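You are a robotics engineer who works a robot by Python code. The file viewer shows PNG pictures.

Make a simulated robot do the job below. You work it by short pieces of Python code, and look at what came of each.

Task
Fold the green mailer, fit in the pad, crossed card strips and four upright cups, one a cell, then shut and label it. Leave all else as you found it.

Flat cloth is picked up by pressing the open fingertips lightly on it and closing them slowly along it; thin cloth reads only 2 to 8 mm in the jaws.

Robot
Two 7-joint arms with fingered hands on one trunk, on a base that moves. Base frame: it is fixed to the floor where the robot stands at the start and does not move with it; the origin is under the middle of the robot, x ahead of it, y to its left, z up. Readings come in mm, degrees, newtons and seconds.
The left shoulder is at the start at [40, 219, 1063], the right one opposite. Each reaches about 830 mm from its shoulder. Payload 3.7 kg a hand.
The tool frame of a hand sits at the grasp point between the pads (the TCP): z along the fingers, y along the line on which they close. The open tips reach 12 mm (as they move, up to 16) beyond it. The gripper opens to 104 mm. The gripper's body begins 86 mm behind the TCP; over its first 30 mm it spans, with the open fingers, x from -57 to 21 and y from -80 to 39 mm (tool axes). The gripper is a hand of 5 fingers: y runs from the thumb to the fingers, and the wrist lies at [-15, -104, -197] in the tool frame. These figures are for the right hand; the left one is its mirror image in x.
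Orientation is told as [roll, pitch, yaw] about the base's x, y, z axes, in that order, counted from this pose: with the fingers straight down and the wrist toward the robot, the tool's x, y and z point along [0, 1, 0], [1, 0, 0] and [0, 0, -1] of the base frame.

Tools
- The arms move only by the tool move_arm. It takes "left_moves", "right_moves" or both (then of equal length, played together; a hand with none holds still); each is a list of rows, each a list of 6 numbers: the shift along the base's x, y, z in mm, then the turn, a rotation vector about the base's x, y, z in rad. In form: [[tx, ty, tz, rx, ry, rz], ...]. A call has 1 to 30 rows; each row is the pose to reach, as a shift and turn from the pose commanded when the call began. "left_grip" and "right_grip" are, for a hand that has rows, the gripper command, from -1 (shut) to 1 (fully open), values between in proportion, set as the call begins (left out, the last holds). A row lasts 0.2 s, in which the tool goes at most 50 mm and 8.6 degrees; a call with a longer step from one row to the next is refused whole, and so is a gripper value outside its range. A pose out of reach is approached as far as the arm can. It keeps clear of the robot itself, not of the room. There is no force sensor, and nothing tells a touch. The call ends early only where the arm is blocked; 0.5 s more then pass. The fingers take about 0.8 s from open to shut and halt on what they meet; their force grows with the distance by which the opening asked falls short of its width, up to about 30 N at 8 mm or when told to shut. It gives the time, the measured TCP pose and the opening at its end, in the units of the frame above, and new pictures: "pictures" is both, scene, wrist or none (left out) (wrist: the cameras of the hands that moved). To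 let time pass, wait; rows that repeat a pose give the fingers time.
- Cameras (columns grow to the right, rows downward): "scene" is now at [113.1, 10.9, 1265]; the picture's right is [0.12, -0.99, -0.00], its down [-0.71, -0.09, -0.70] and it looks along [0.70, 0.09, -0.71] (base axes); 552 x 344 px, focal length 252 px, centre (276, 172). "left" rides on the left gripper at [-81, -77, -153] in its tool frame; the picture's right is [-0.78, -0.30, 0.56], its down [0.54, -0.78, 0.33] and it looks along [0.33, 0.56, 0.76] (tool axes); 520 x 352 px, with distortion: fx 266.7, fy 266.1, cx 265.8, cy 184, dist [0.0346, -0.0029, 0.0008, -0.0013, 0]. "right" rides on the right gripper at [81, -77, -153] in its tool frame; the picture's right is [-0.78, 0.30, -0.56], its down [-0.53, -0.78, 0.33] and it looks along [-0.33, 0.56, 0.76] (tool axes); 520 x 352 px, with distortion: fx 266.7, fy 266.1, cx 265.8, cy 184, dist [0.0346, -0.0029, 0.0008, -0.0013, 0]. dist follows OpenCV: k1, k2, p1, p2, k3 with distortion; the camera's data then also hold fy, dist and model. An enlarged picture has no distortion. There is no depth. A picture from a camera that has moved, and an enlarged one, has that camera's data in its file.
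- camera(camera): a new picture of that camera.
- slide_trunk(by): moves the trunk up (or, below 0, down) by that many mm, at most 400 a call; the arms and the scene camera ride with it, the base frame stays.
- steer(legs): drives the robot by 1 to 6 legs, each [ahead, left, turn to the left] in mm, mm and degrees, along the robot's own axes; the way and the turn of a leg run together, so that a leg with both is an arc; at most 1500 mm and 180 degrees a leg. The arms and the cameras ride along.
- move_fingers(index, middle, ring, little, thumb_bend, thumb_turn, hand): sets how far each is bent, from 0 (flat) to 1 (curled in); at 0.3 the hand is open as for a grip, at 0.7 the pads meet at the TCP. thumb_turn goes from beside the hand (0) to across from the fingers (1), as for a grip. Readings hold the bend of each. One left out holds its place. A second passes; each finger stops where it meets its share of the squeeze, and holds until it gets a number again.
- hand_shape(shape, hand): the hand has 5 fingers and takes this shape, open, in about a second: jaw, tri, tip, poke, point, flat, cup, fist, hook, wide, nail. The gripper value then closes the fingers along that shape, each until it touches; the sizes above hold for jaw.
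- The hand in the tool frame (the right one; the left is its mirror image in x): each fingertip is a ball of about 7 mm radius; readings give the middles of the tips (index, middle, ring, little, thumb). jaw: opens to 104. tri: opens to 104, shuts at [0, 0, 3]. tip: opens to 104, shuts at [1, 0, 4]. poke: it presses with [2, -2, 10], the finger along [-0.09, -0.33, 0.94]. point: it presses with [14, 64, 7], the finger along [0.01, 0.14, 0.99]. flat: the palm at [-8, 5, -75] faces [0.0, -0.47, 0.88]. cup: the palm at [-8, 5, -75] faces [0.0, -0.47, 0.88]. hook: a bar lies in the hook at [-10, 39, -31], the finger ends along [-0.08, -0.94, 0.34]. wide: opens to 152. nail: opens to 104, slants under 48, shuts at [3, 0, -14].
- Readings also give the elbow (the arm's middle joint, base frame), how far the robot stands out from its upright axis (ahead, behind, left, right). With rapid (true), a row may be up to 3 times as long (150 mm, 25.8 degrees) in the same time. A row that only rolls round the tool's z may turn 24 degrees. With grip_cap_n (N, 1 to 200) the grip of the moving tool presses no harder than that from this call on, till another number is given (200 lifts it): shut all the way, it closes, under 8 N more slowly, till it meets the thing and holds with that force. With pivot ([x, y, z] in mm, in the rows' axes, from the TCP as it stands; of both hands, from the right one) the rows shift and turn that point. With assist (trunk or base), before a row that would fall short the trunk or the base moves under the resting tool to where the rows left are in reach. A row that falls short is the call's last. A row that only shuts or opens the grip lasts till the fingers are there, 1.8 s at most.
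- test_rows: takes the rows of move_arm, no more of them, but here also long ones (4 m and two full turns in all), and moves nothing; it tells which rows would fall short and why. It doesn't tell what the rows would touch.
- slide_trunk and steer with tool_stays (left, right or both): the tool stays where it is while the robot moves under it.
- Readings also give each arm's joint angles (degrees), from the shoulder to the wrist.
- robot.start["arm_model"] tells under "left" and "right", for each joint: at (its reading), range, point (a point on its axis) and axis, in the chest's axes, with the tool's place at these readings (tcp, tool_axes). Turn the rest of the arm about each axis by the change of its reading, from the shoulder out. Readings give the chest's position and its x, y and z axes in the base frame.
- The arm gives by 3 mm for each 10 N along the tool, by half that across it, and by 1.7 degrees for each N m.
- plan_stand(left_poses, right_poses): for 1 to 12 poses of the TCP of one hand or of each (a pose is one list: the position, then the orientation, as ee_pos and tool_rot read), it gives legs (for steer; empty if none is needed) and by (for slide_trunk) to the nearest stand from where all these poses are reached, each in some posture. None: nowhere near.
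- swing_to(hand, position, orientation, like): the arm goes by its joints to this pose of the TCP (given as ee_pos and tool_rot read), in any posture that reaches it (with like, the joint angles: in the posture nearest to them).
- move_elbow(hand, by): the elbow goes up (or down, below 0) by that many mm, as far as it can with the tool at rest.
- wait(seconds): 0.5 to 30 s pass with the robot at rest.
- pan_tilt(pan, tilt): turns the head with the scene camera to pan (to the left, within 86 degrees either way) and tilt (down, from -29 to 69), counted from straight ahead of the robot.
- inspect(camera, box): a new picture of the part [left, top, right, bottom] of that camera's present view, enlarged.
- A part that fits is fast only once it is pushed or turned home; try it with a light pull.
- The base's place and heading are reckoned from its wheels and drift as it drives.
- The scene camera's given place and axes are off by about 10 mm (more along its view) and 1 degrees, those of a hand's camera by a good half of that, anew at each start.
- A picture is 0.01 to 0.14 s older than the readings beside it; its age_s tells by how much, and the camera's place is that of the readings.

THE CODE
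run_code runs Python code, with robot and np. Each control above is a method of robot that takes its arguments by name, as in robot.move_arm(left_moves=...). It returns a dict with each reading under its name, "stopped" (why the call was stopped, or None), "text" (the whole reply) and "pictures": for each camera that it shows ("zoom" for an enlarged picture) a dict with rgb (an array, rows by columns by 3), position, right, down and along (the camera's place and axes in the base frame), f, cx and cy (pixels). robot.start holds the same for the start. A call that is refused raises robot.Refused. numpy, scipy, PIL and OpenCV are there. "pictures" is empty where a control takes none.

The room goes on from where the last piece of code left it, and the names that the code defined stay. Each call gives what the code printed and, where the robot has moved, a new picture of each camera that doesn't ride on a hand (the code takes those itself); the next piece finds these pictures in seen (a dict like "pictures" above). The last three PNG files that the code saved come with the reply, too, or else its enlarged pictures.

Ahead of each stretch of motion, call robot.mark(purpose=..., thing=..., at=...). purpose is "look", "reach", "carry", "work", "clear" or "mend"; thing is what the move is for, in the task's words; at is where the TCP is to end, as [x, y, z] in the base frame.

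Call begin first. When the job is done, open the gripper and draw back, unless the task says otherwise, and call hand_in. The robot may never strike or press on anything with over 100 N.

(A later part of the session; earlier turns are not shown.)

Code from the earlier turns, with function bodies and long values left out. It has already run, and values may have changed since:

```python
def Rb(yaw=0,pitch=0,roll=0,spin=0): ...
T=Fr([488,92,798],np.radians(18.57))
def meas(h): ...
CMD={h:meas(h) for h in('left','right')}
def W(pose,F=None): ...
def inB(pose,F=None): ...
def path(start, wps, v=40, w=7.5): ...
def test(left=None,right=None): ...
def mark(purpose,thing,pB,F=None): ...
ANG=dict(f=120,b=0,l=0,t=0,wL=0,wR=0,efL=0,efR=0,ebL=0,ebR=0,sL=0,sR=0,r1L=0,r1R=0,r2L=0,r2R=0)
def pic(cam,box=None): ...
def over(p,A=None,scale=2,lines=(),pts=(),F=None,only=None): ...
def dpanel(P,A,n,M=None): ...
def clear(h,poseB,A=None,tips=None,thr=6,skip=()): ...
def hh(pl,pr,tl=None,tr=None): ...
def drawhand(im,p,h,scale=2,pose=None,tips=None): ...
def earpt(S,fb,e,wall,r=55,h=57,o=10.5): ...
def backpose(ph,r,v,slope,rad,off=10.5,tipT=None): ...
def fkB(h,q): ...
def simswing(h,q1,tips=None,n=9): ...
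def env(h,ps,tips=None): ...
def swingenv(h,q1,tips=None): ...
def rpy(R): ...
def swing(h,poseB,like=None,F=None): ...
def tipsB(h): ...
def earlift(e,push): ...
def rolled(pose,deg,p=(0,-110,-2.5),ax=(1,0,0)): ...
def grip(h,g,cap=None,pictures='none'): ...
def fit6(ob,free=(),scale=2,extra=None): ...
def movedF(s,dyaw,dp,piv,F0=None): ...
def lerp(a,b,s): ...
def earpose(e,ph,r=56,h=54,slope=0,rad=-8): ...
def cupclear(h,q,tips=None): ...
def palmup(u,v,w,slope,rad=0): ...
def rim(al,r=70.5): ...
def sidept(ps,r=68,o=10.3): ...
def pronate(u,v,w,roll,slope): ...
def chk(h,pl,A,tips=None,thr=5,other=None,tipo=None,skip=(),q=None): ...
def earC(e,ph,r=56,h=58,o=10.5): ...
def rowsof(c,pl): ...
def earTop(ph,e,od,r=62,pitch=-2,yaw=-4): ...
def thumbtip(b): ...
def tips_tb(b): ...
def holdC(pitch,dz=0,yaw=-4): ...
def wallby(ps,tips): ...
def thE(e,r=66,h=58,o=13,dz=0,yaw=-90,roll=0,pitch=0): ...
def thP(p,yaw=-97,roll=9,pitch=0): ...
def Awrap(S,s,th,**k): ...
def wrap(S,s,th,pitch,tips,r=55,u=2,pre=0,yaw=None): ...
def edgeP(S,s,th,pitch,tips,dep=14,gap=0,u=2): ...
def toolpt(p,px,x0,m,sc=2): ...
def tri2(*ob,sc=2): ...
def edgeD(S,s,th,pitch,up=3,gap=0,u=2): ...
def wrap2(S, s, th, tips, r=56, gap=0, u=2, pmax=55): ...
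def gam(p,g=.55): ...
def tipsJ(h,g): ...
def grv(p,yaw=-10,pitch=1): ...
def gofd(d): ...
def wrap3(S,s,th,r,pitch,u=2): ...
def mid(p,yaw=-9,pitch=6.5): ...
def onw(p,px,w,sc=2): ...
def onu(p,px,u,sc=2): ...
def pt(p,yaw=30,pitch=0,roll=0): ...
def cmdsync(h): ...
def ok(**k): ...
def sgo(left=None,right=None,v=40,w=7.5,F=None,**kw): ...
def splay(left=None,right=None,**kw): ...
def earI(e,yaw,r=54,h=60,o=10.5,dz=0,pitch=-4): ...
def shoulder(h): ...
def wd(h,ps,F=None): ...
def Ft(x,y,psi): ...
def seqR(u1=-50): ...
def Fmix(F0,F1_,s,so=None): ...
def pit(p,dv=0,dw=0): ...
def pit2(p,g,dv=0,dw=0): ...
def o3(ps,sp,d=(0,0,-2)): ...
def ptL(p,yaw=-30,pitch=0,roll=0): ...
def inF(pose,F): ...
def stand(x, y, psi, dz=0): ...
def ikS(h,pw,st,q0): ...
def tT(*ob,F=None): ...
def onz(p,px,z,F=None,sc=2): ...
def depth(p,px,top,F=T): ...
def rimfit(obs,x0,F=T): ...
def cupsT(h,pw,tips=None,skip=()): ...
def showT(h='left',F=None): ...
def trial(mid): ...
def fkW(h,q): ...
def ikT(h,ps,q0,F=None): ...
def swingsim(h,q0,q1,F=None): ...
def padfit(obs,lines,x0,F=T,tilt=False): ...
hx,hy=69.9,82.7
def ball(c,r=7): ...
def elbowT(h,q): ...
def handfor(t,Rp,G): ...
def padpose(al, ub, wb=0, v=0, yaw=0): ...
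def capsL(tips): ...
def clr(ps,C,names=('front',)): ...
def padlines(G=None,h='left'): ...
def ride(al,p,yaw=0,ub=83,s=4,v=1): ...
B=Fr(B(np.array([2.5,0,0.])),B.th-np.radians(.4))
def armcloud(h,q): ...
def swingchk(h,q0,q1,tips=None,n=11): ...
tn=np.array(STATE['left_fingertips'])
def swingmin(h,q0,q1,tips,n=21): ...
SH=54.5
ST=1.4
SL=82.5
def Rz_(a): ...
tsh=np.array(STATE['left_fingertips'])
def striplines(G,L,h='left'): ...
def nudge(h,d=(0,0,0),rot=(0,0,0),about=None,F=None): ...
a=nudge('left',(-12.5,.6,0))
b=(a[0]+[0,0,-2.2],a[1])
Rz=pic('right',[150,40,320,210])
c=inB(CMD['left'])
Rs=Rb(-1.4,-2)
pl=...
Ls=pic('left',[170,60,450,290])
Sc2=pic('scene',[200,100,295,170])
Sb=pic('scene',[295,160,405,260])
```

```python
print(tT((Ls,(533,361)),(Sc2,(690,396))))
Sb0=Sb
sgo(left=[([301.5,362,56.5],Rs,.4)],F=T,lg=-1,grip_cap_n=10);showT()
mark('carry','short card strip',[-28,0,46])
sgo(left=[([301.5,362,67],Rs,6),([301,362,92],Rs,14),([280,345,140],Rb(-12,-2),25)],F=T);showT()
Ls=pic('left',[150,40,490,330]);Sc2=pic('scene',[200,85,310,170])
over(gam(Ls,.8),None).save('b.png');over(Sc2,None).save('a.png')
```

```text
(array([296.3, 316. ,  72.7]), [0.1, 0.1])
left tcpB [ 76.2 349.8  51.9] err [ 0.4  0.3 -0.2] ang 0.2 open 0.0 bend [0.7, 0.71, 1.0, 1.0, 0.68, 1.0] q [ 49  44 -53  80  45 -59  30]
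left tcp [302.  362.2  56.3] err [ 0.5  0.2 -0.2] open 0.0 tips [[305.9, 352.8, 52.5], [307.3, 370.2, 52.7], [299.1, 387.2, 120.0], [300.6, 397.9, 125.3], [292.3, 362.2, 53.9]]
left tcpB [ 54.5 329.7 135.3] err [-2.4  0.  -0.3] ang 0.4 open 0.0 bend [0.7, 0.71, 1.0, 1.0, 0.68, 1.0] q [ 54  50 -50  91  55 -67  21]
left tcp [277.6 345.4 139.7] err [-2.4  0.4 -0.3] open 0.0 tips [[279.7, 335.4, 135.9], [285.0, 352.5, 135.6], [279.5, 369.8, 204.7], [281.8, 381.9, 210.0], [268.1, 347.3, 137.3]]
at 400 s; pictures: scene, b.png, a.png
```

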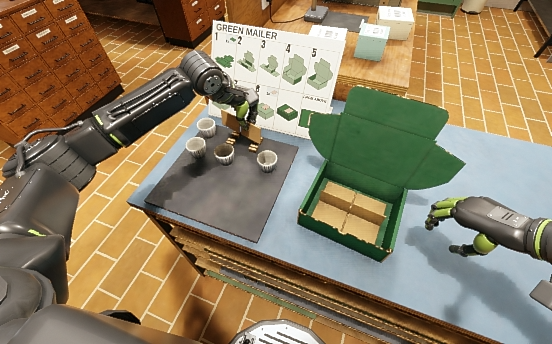

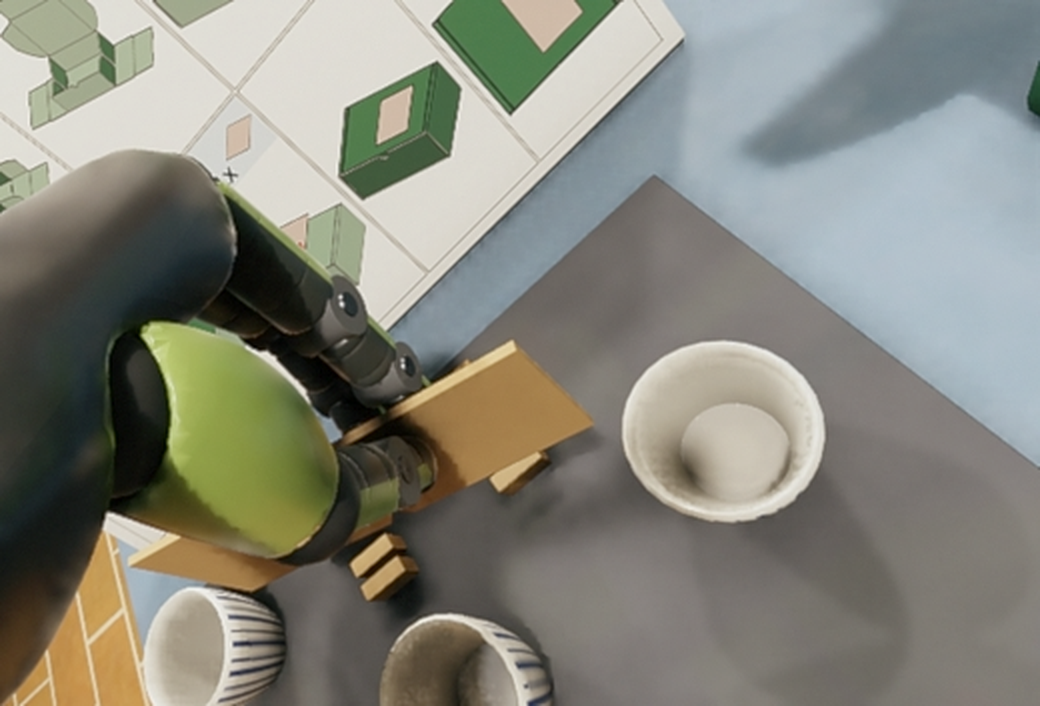

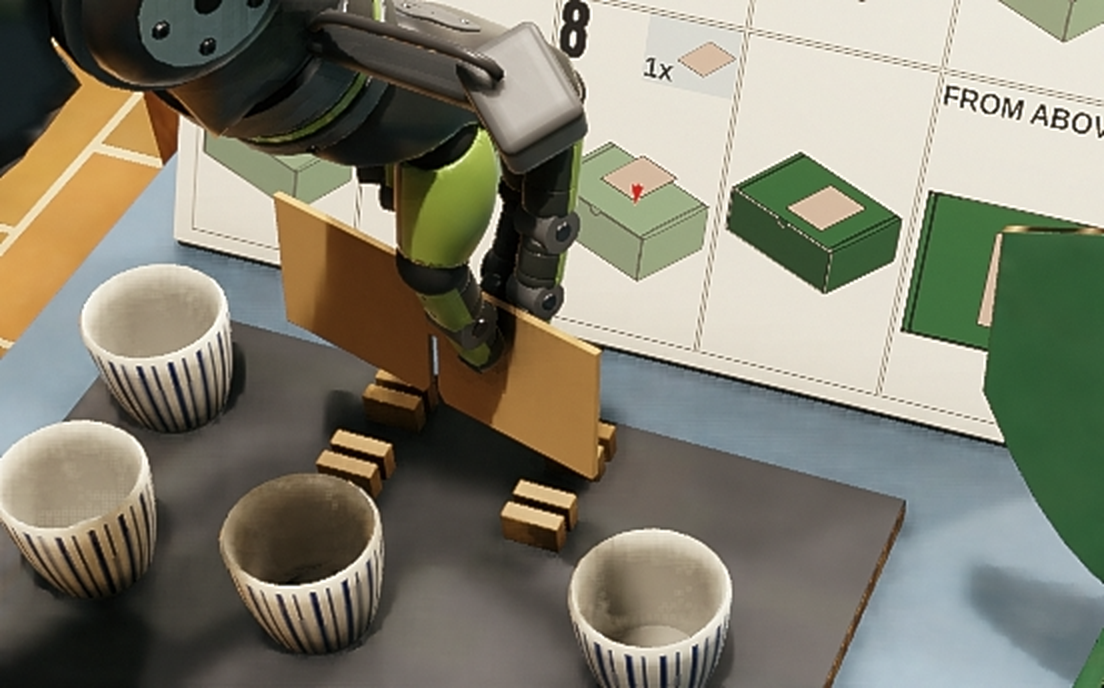

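```python
S2=69.9
obs=[(Sc2,(ST,S2,SH),(277,191)),(Sc2,(ST,-S2,SH),(601,349)),(Sc2,(-ST,-S2,0),(594,478)),(Sc2,(-ST,S2,0),(288,319)),(Ls,(ST,-S2,SH),(512,340)),(Ls,(-ST,-S2,SH),(516,348)),(Ls,(-ST,-S2,0),(594,425)),(Ls,(-ST,S2,0),(254,590)),(Ls,(-ST,S2,SH),(128,566))]
Rst,tst=padfit(obs,[],[285,370,95,-14,0,0],tilt=True)
p,R=inF(meas('left'),T);Gs2=(R.T@(tst-p),R.T@Rst);print(Gs2[0].round(1),Gs2[1].round(3))
Rz=pic('right',[150,40,320,210]);Sb=pic('scene',[295,160,405,260]);over(gam(Rz,.7),None).save('b.png');over(gam(Sb,.8),None).save('a.png')
```

```text
[278.6 370.5  97.5 -15.4   0.6   6.1] 1.4
[24.7 -3.  42.4] [[-0.05  1.   -0.01]
 [ 1.    0.05  0.07]
 [ 0.07 -0.01 -1.  ]]
at 400 s; pictures: b.png, a.png
```

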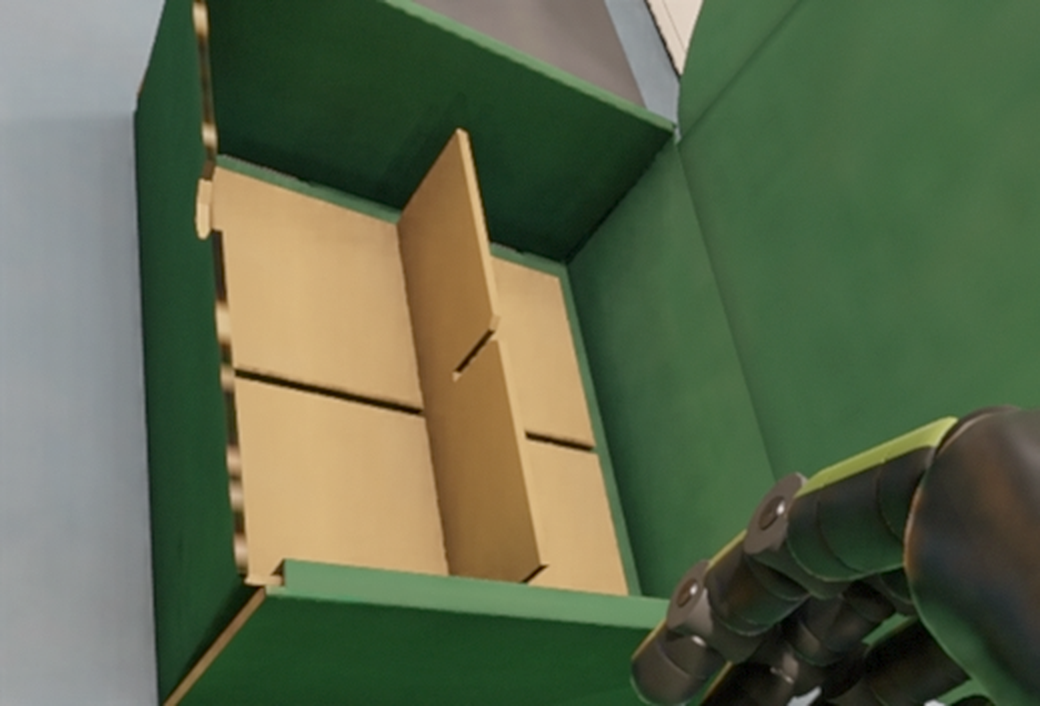

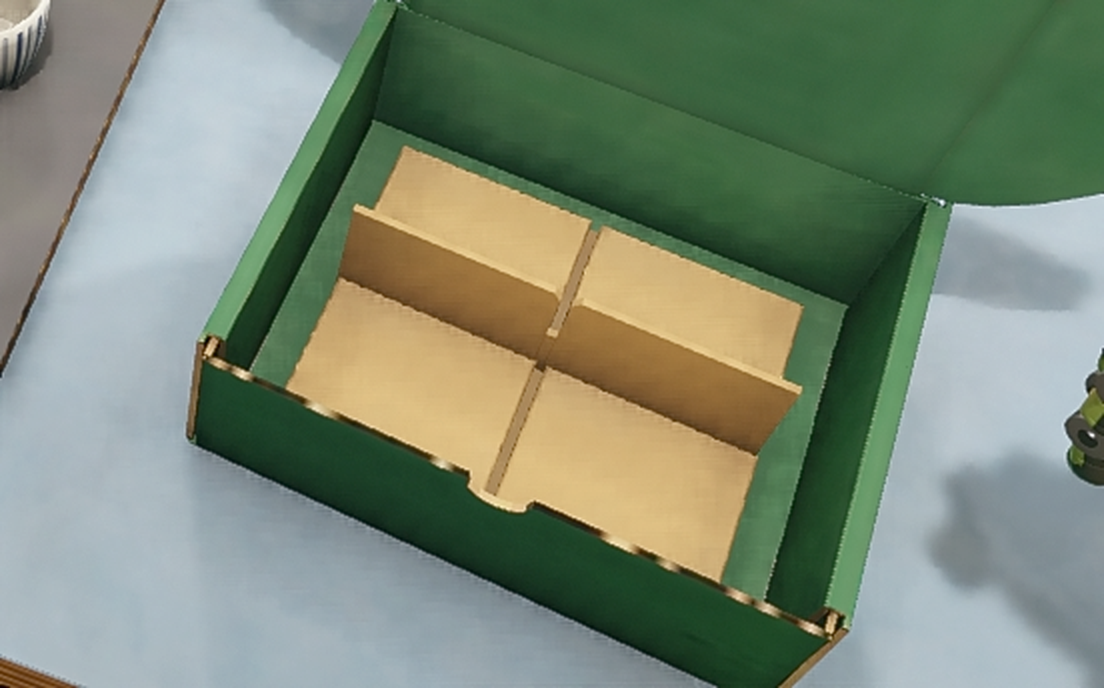

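```python
Rp_,tp_=padfit([(Sb,(hx,hy,0),(404,147)),(Sb,(hx,-hy,0),(803,307)),(Sb,(-2,-2,0),(547,367)),(Sb,(-2,hy,0),(338,276)),(Sb,(-2,-hy,0),(757,456)),(Rz,(hx,hy,0),(559,278)),(Rz,(-hx,hy,0),(216,166)),(Rz,(-2,hy,0),(398,224)),(Rz,(hx,0,0),(595,448))],[],[0,0,8,0,0,0],F=B)
Rs_,ts_=padfit([(Sb,(ST,SL,SH),(357,205)),(Sb,(ST,-SL,SH),(802,387)),(Sb,(0,0,27),(552,333)),(Rz,(-ST,SL,SH),(458,129)),(Rz,(-ST,-SL,SH),(541,567)),(Rz,(-ST,SL,6),(399,224)),(Sb,(-ST,-SL,6),(757,455))],[],[0,0,2,0,0,0],F=B,tilt=True)
top=ts_+Rs_@[0,0,SH];print(top.round(1))
yaw0=np.degrees(np.arctan2(Rp_[1,0],Rp_[0,0]));Rt=Rz_(yaw0-90)
tgt=handfor(np.array([top[0],top[1],top[2]+9]),Rt,Gs2);print(tgt[0].round(1))
pl=path(CMD['left'],[W(([195,235,160],Rb(-48,0)),T)+(38,),W(handfor(np.array([top[0]-6,35,100.]),Rz_(yaw0-82),Gs2))+(38,),W(handfor(np.array([top[0],top[1],88.]),Rt,Gs2))+(22,),W(tgt)+(10,)])
for p in pl:
    ps=inB(p);t=ps[0]+ps[1]@Gs2[0];R=ps[1]@Gs2[1];print(ps[0].round(),(t+R@[0,S2,0]).round(),(t-R@[0,S2,0]).round(),clear('left',ps,ANG,tsh,20),wd('left',ps))
print(test(left=pl)[:100])
```

```text
[ 0.7  1.3  7.4 -0.4  0.   0. ] 2.9
[ 1.2  2.   0.7  0.4  1.  -1.4] 2.1
[-0.1  1.1 55.1]
[-24.2   0.1 107. ]
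[ 39. 309. 142.] [ 57. 402. 100.] [ 23. 267.  99.] [] 442
[ 23. 288. 147.] [ 52. 377. 106.] [  1. 247. 104.] [] 425
[  8. 264. 152.] [ 49. 350. 110.] [-17. 227. 109.] [] 412
[ -3. 239. 154.] [ 48. 319. 113.] [-33. 205. 111.] [] 403
[-11. 213. 156.] [ 49. 286. 114.] [-45. 182. 113.] [] 398
[-16. 183. 155.] [ 52. 248. 113.] [-53. 156. 112.] [] 398
[-21. 150. 154.] [ 56. 205. 111.] [-60. 127. 111.] [] 401
[-24. 115. 152.] [ 58. 159. 109.] [-67.  97. 109.] [] 407
[-28.  82. 149.] [ 61. 114. 106.] [-72.  68. 107.] [] 417
[-29.  51. 146.] [ 62.  73. 103.] [-74.  43. 103.] [] 429
[-30.  26. 142.] [64. 38. 99.] [-75.  22.  99.] [] 443
[-25.   4. 135.] [69.  6. 92.] [-71.   4.  92.] [] 463
[-24.   0. 126.] [70.  1. 83.] [-70.   2.  83.] [] 469
[-24.   0. 117.] [70.  1. 74.] [-70.   2.  74.] [] 471
[-24.   0. 107.] [70.  1. 64.] [-70.   2.  64.] [] 473
every row is in reach
left fingertips at the last pose, as now bent (base frame): [[616.0, 163.0, 90
at 400 s; pictures: scene
```

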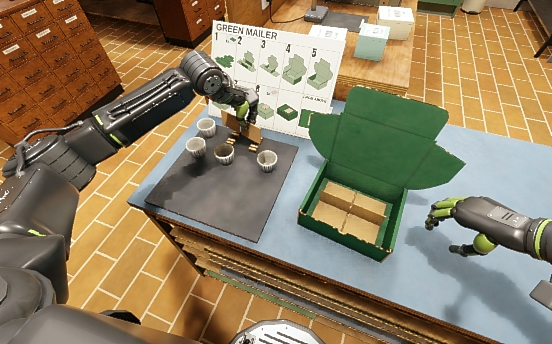

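```python
splay(left=pl)
Sb=pic('scene',[315,160,395,235]);Rz=pic('right',[170,20,300,190]);Ls=pic('left',[200,110,440,330])
over(gam(Sb,.8),None,lines=striplines(Gs2,S2)).save('a.png');over(gam(Rz,.7),None,lines=striplines(Gs2,S2)).save('b.png');over(gam(Ls,.7),None,lines=striplines(Gs2,S2)).save('c.png')
```

```text
left tcpB [-22.6  -1.6 106.9] err [ 1.6 -1.7 -0. ] ang 0.3 open 0.0 bend [0.7, 0.71, 1.0, 1.0, 0.69, 1.0] q [ 57  20 -63  87  85 -70 -42]
at 404 s; pictures: scene, a.png, b.png, c.png
```

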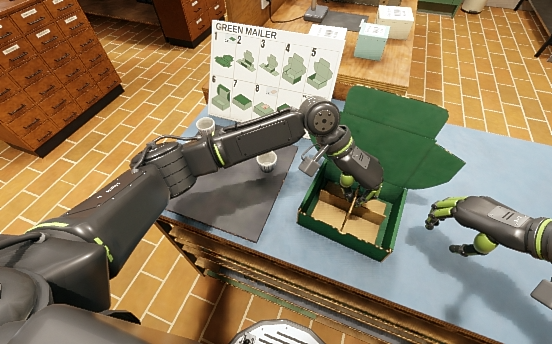

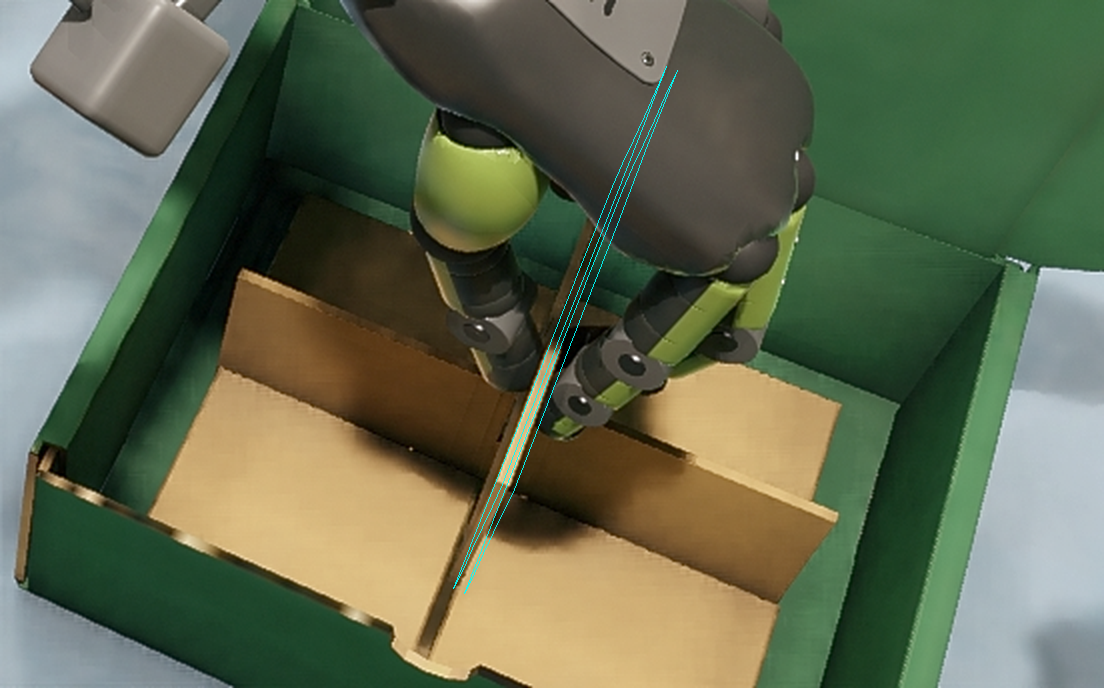

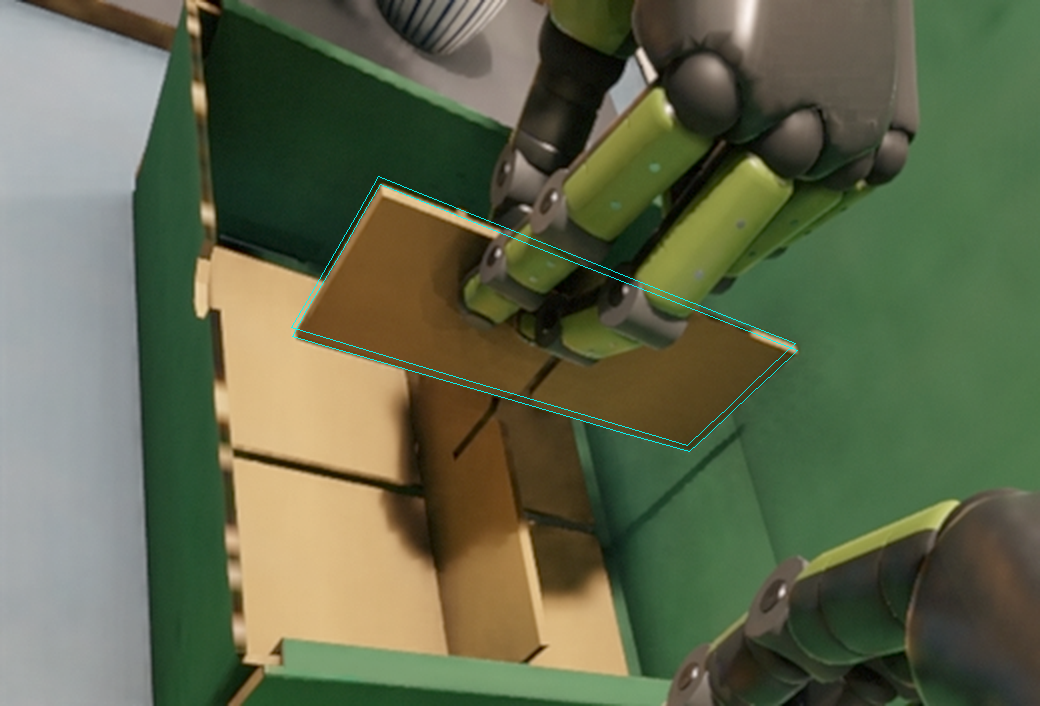

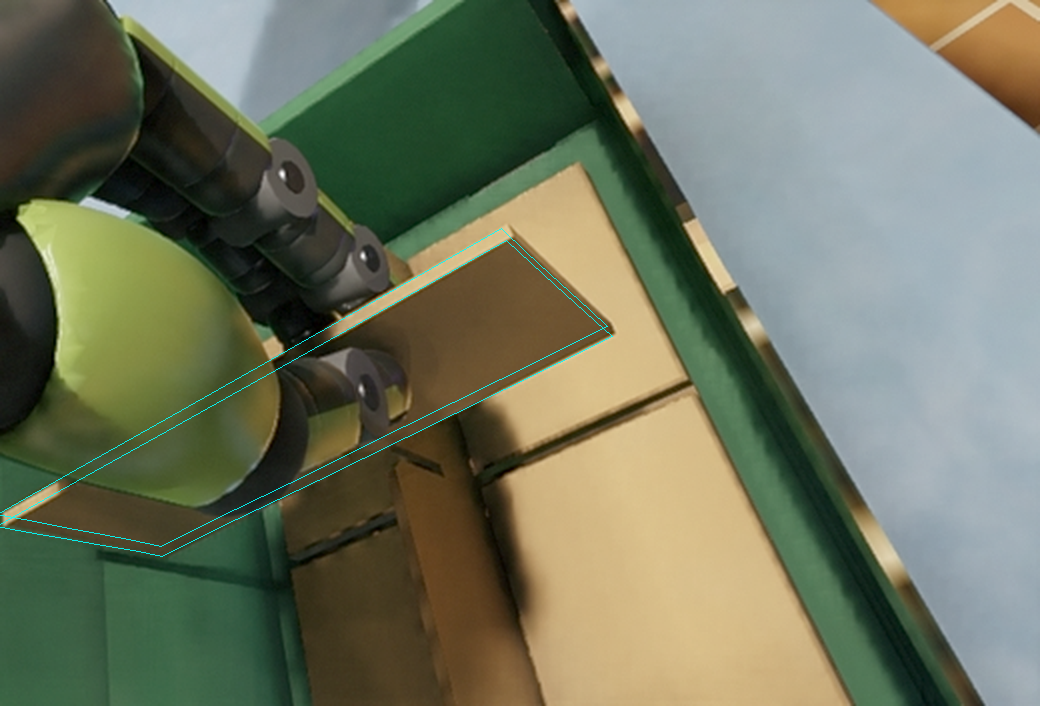

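```python
so=[(Rz,(ST,-S2,SH),(382,190)),(Rz,(ST,-S2,0),(297,338)),(Rz,(ST,S2,0),(690,450)),(Rz,(ST,S2,SH),(797,353)),(Sb,(0,-S2,SH),(502,485)),(Ls,(ST,-S2,SH),(509,227)),(Ls,(-ST,-S2,0),(613,334)),(Ls,(-ST,S2,0),(162,555))]
R2_,t2_=padfit(so,[],[0,0,64,-90,0,0],F=B,tilt=True)
po=[(Sb,(hx,hy,0),(304,196)),(Sb,(hx,-hy,0),(841,404)),(Sb,(-2,hy,0),(218,366)),(Sb,(-2,-hy,0),(778,604)),(Rz,(-hx,hy,0),(217,246)),(Rz,(hx,0,0),(597,528)),(Rz,(-2,0,0),(423,490)),(Ls,(-hx,-hy,0),(579,162)),(Ls,(-hx,0,0),(692,385)),(Ls,(hx,2,0),(291,569))]
Rp_,tp_=padfit(po,[],[0,0,8,0,0,0],F=B)
print('short in pad',(Rp_.T@(t2_-tp_)).round(1),(Rp_.T@R2_).round(3))
print('slot bottom',(Rp_.T@(tT((Rz,(456,456)),(Ls,(442,471)),F=B)[0]-tp_)).round(1),'ends',[(Rp_.T@(onz(Sb,px,tp_[2]+48.5,B)-tp_)).round(1) for px in[(243,272),(837,517)]])
```

```text
[  1.4  -1.   63.7 -90.4   0.   -0.5] 2.6
[-1.3  0.1 10.8 -0.5  0.   0. ] 7.1
short in pad [ 2.7 -1.1 52.9] [[ 0.    1.   -0.  ]
 [-1.    0.    0.01]
 [ 0.01  0.    1.  ]]
slot bottom [-2.2 -0.9 21. ] ends [array([ 0.3, 83.3, 48.5]), array([  0.3, -80.2,  48.5])]
at 404 s; pictures: none, as the robot has not moved
```

```python
a=nudge('left',(-.8,1.2,-4));b=(a[0]+[0,0,-15],a[1])
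sgo(left=[a+(3,),b+(4,)])
Sb=pic('scene',[325,175,385,232]);Rz=pic('right',[170,20,300,190]);Ls=pic('left',[200,110,440,330])
over(gam(Sb,.7),None).save('a.png');over(gam(Rz,.6),None).save('b.png');over(gam(Ls,.6),None,lines=striplines(Gs2,S2)).save('c.png')
```

```text
left tcpB [-24.7   0.5  89. ] err [ 0.4 -0.8  1.1] ang 0.1 open 0.0 bend [0.7, 0.71, 1.0, 1.0, 0.69, 1.0] q [ 55  20 -63  86  84 -68 -43]
at 405 s; pictures: scene, a.png, b.png, c.png
```

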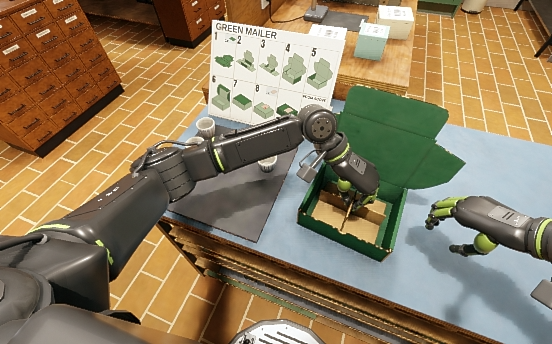

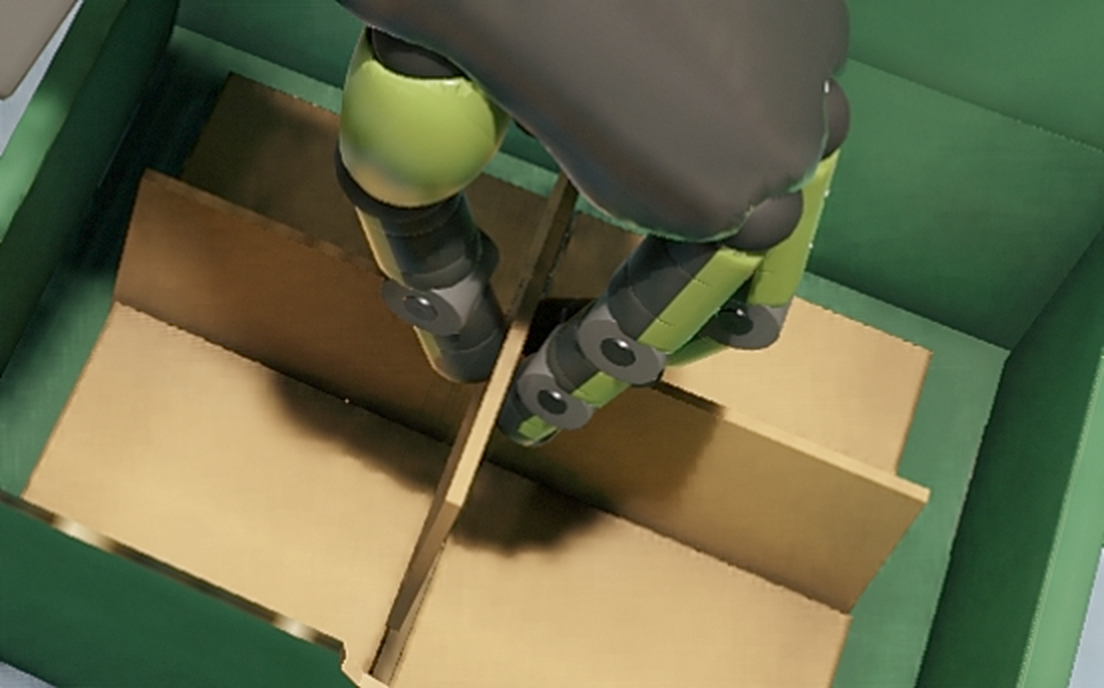

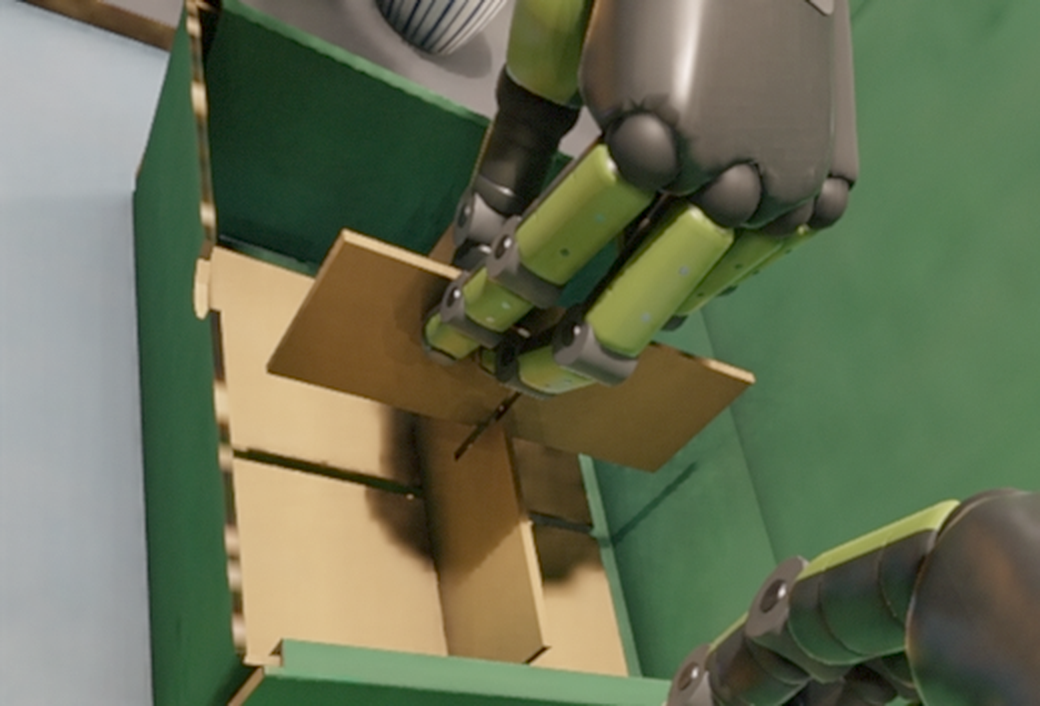

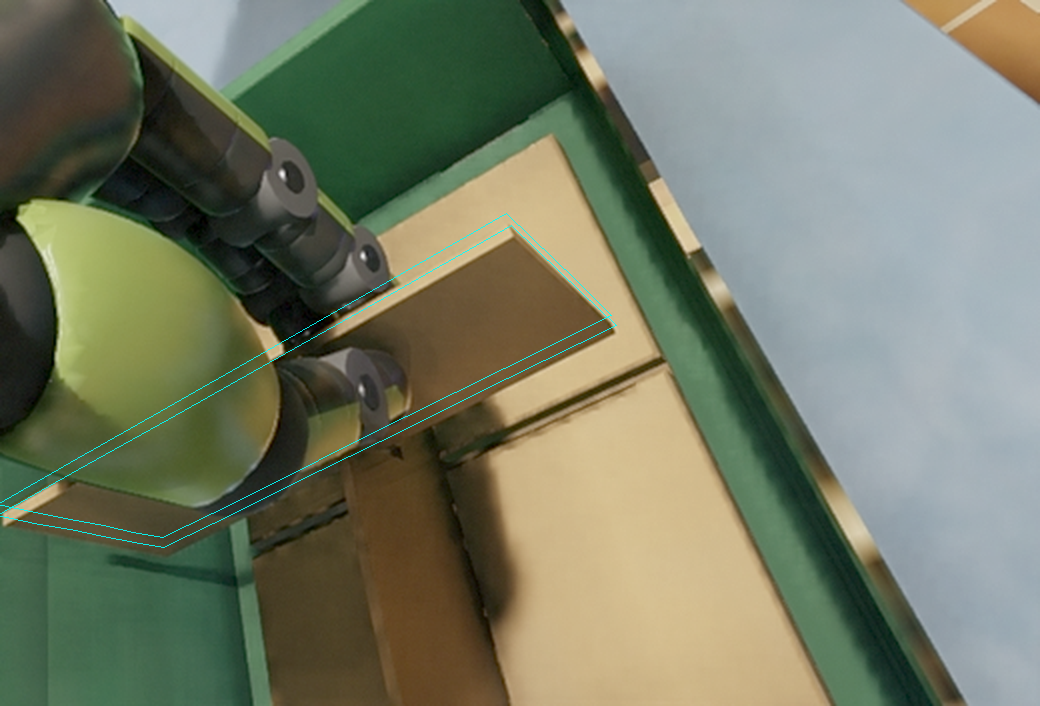

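```python
sgo(left=[nudge('left',(0,.3,-35.5))+(6,)])
Sb=pic('scene',[325,185,385,242]);Rz=pic('right',[170,60,300,190]);Ls=pic('left',[260,150,400,280])
over(gam(Sb,.7),None).save('a.png');over(gam(Rz,.6),None).save('b.png');over(gam(Ls,.6),None).save('c.png')
```

```text
left tcpB [-24.6   0.1  54.2] err [ 0.5 -1.5  1.8] ang 0.2 open 0.0 bend [0.69, 0.71, 1.0, 1.0, 0.69, 1.0] q [ 52  19 -64  82  83 -66 -47]
at 410 s; pictures: scene, a.png, b.png, c.png
```

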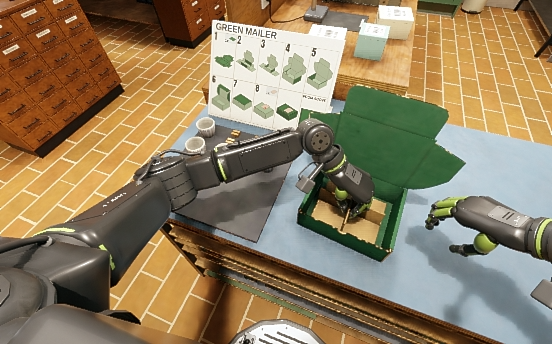

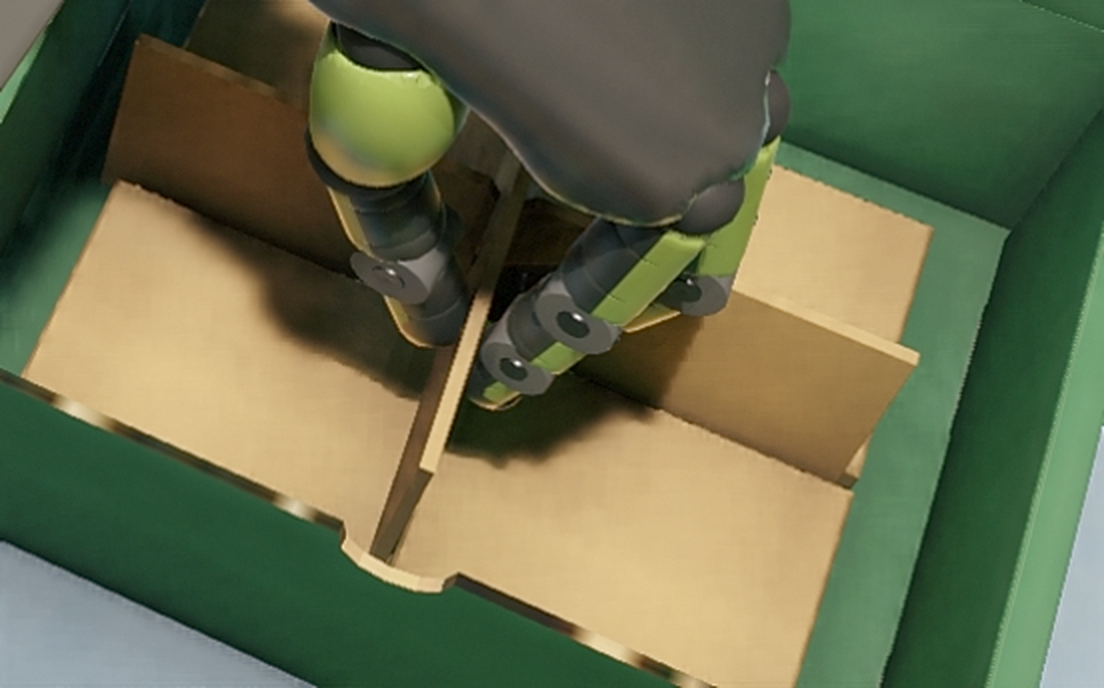

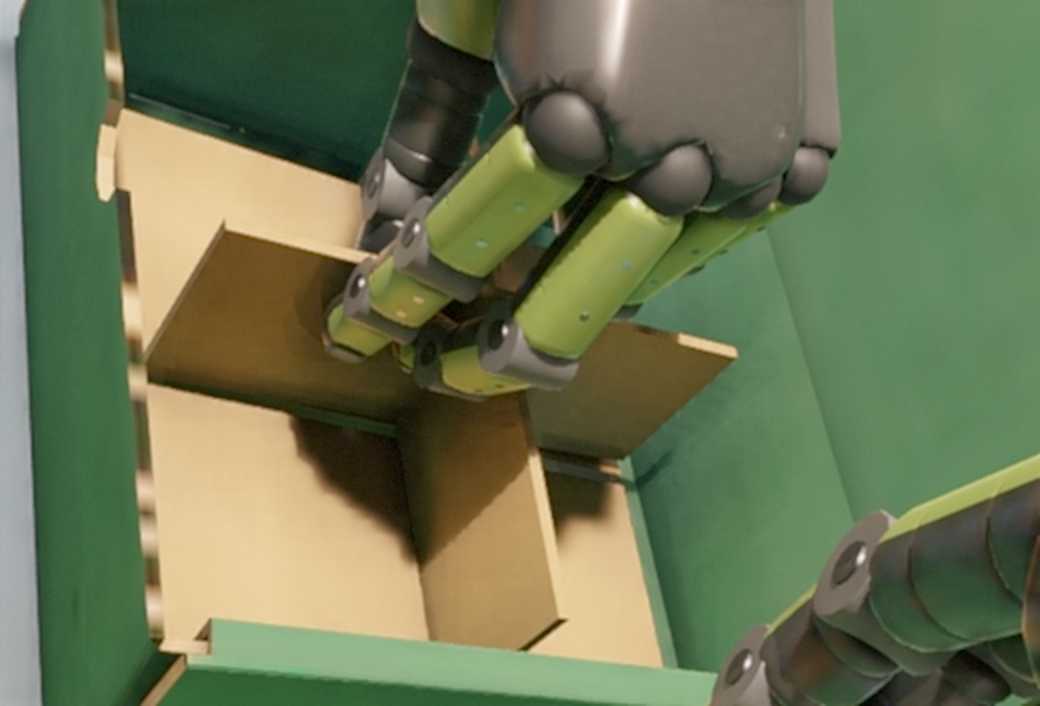

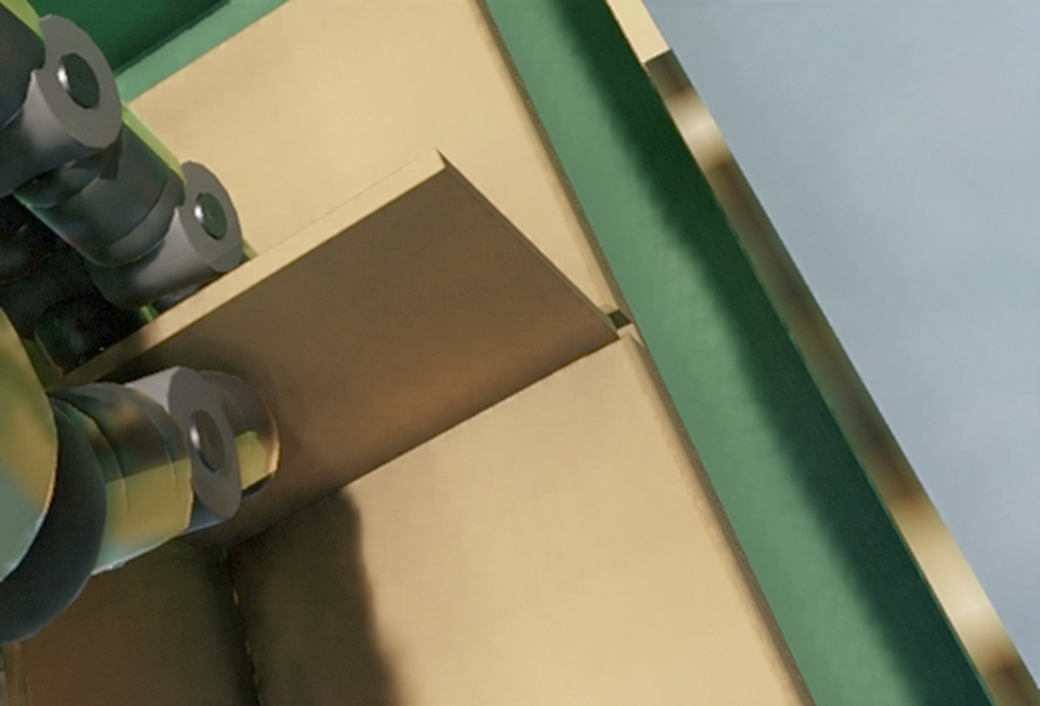

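```python
sgo(left=[nudge('left',(-.6,-2.6,0))+(1.3,)])
Sb=pic('scene',[325,185,385,242]);Rz=pic('right',[170,60,300,190]);Ls=pic('left',[260,150,400,280])
over(gam(Sb,.7),None).save('a.png');over(gam(Rz,.6),None).save('b.png');over(gam(Ls,.6),None).save('c.png')
```

```text
left tcpB [-26.2  -0.4  53. ] err [-0.5  0.7  0.6] ang 0.1 open 0.0 bend [0.69, 0.71, 1.0, 1.0, 0.69, 1.0] q [ 52  19 -64  83  83 -66 -47]
at 411 s; pictures: scene, a.png, b.png, c.png
```

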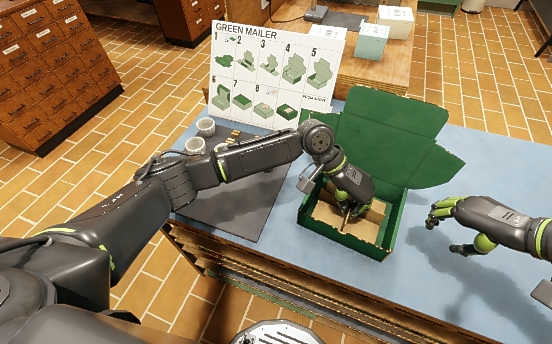

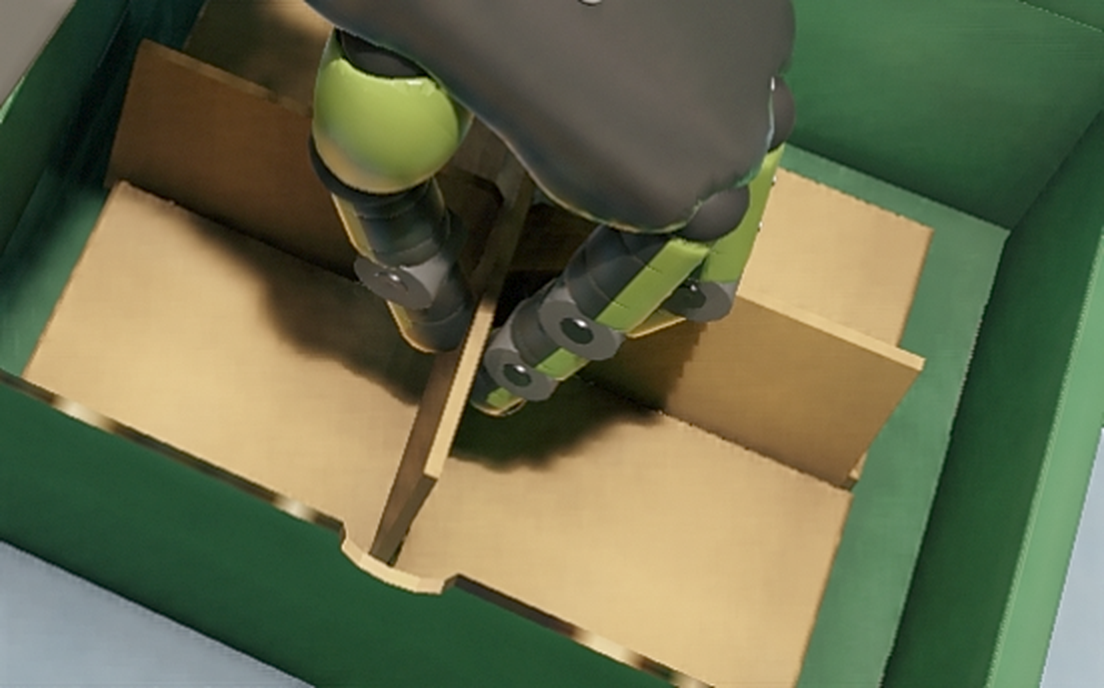

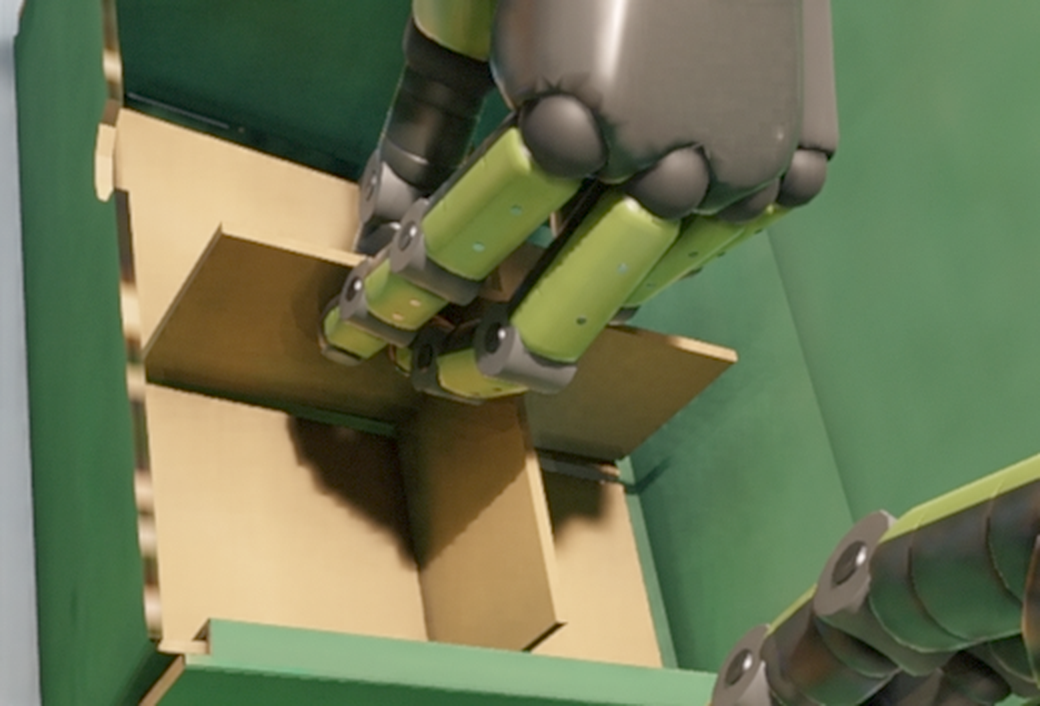

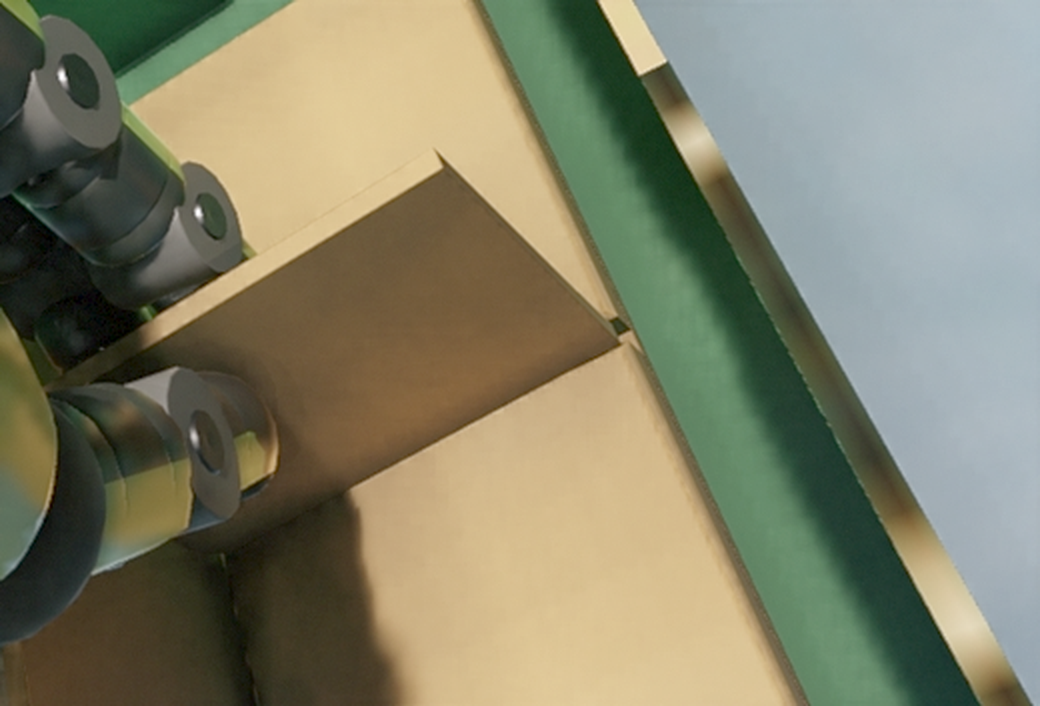

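```python
sgo(left=[nudge('left',(.3,-2.2,-.5))+(1.2,)])
Sb=pic('scene',[325,185,385,242]);Rz=pic('right',[170,60,300,190]);Ls=pic('left',[260,150,400,280])
over(gam(Sb,.7),None).save('a.png');over(gam(Rz,.6),None).save('b.png');over(gam(Ls,.6),None).save('c.png')
```

```text
left tcpB [-25.3  -2.9  53.1] err [0.  0.3 1.2] ang 0.2 open 0.0 bend [0.7, 0.71, 1.0, 1.0, 0.69, 1.0] q [ 52  19 -64  82  83 -66 -47]
at 411 s; pictures: scene, a.png, b.png, c.png
```

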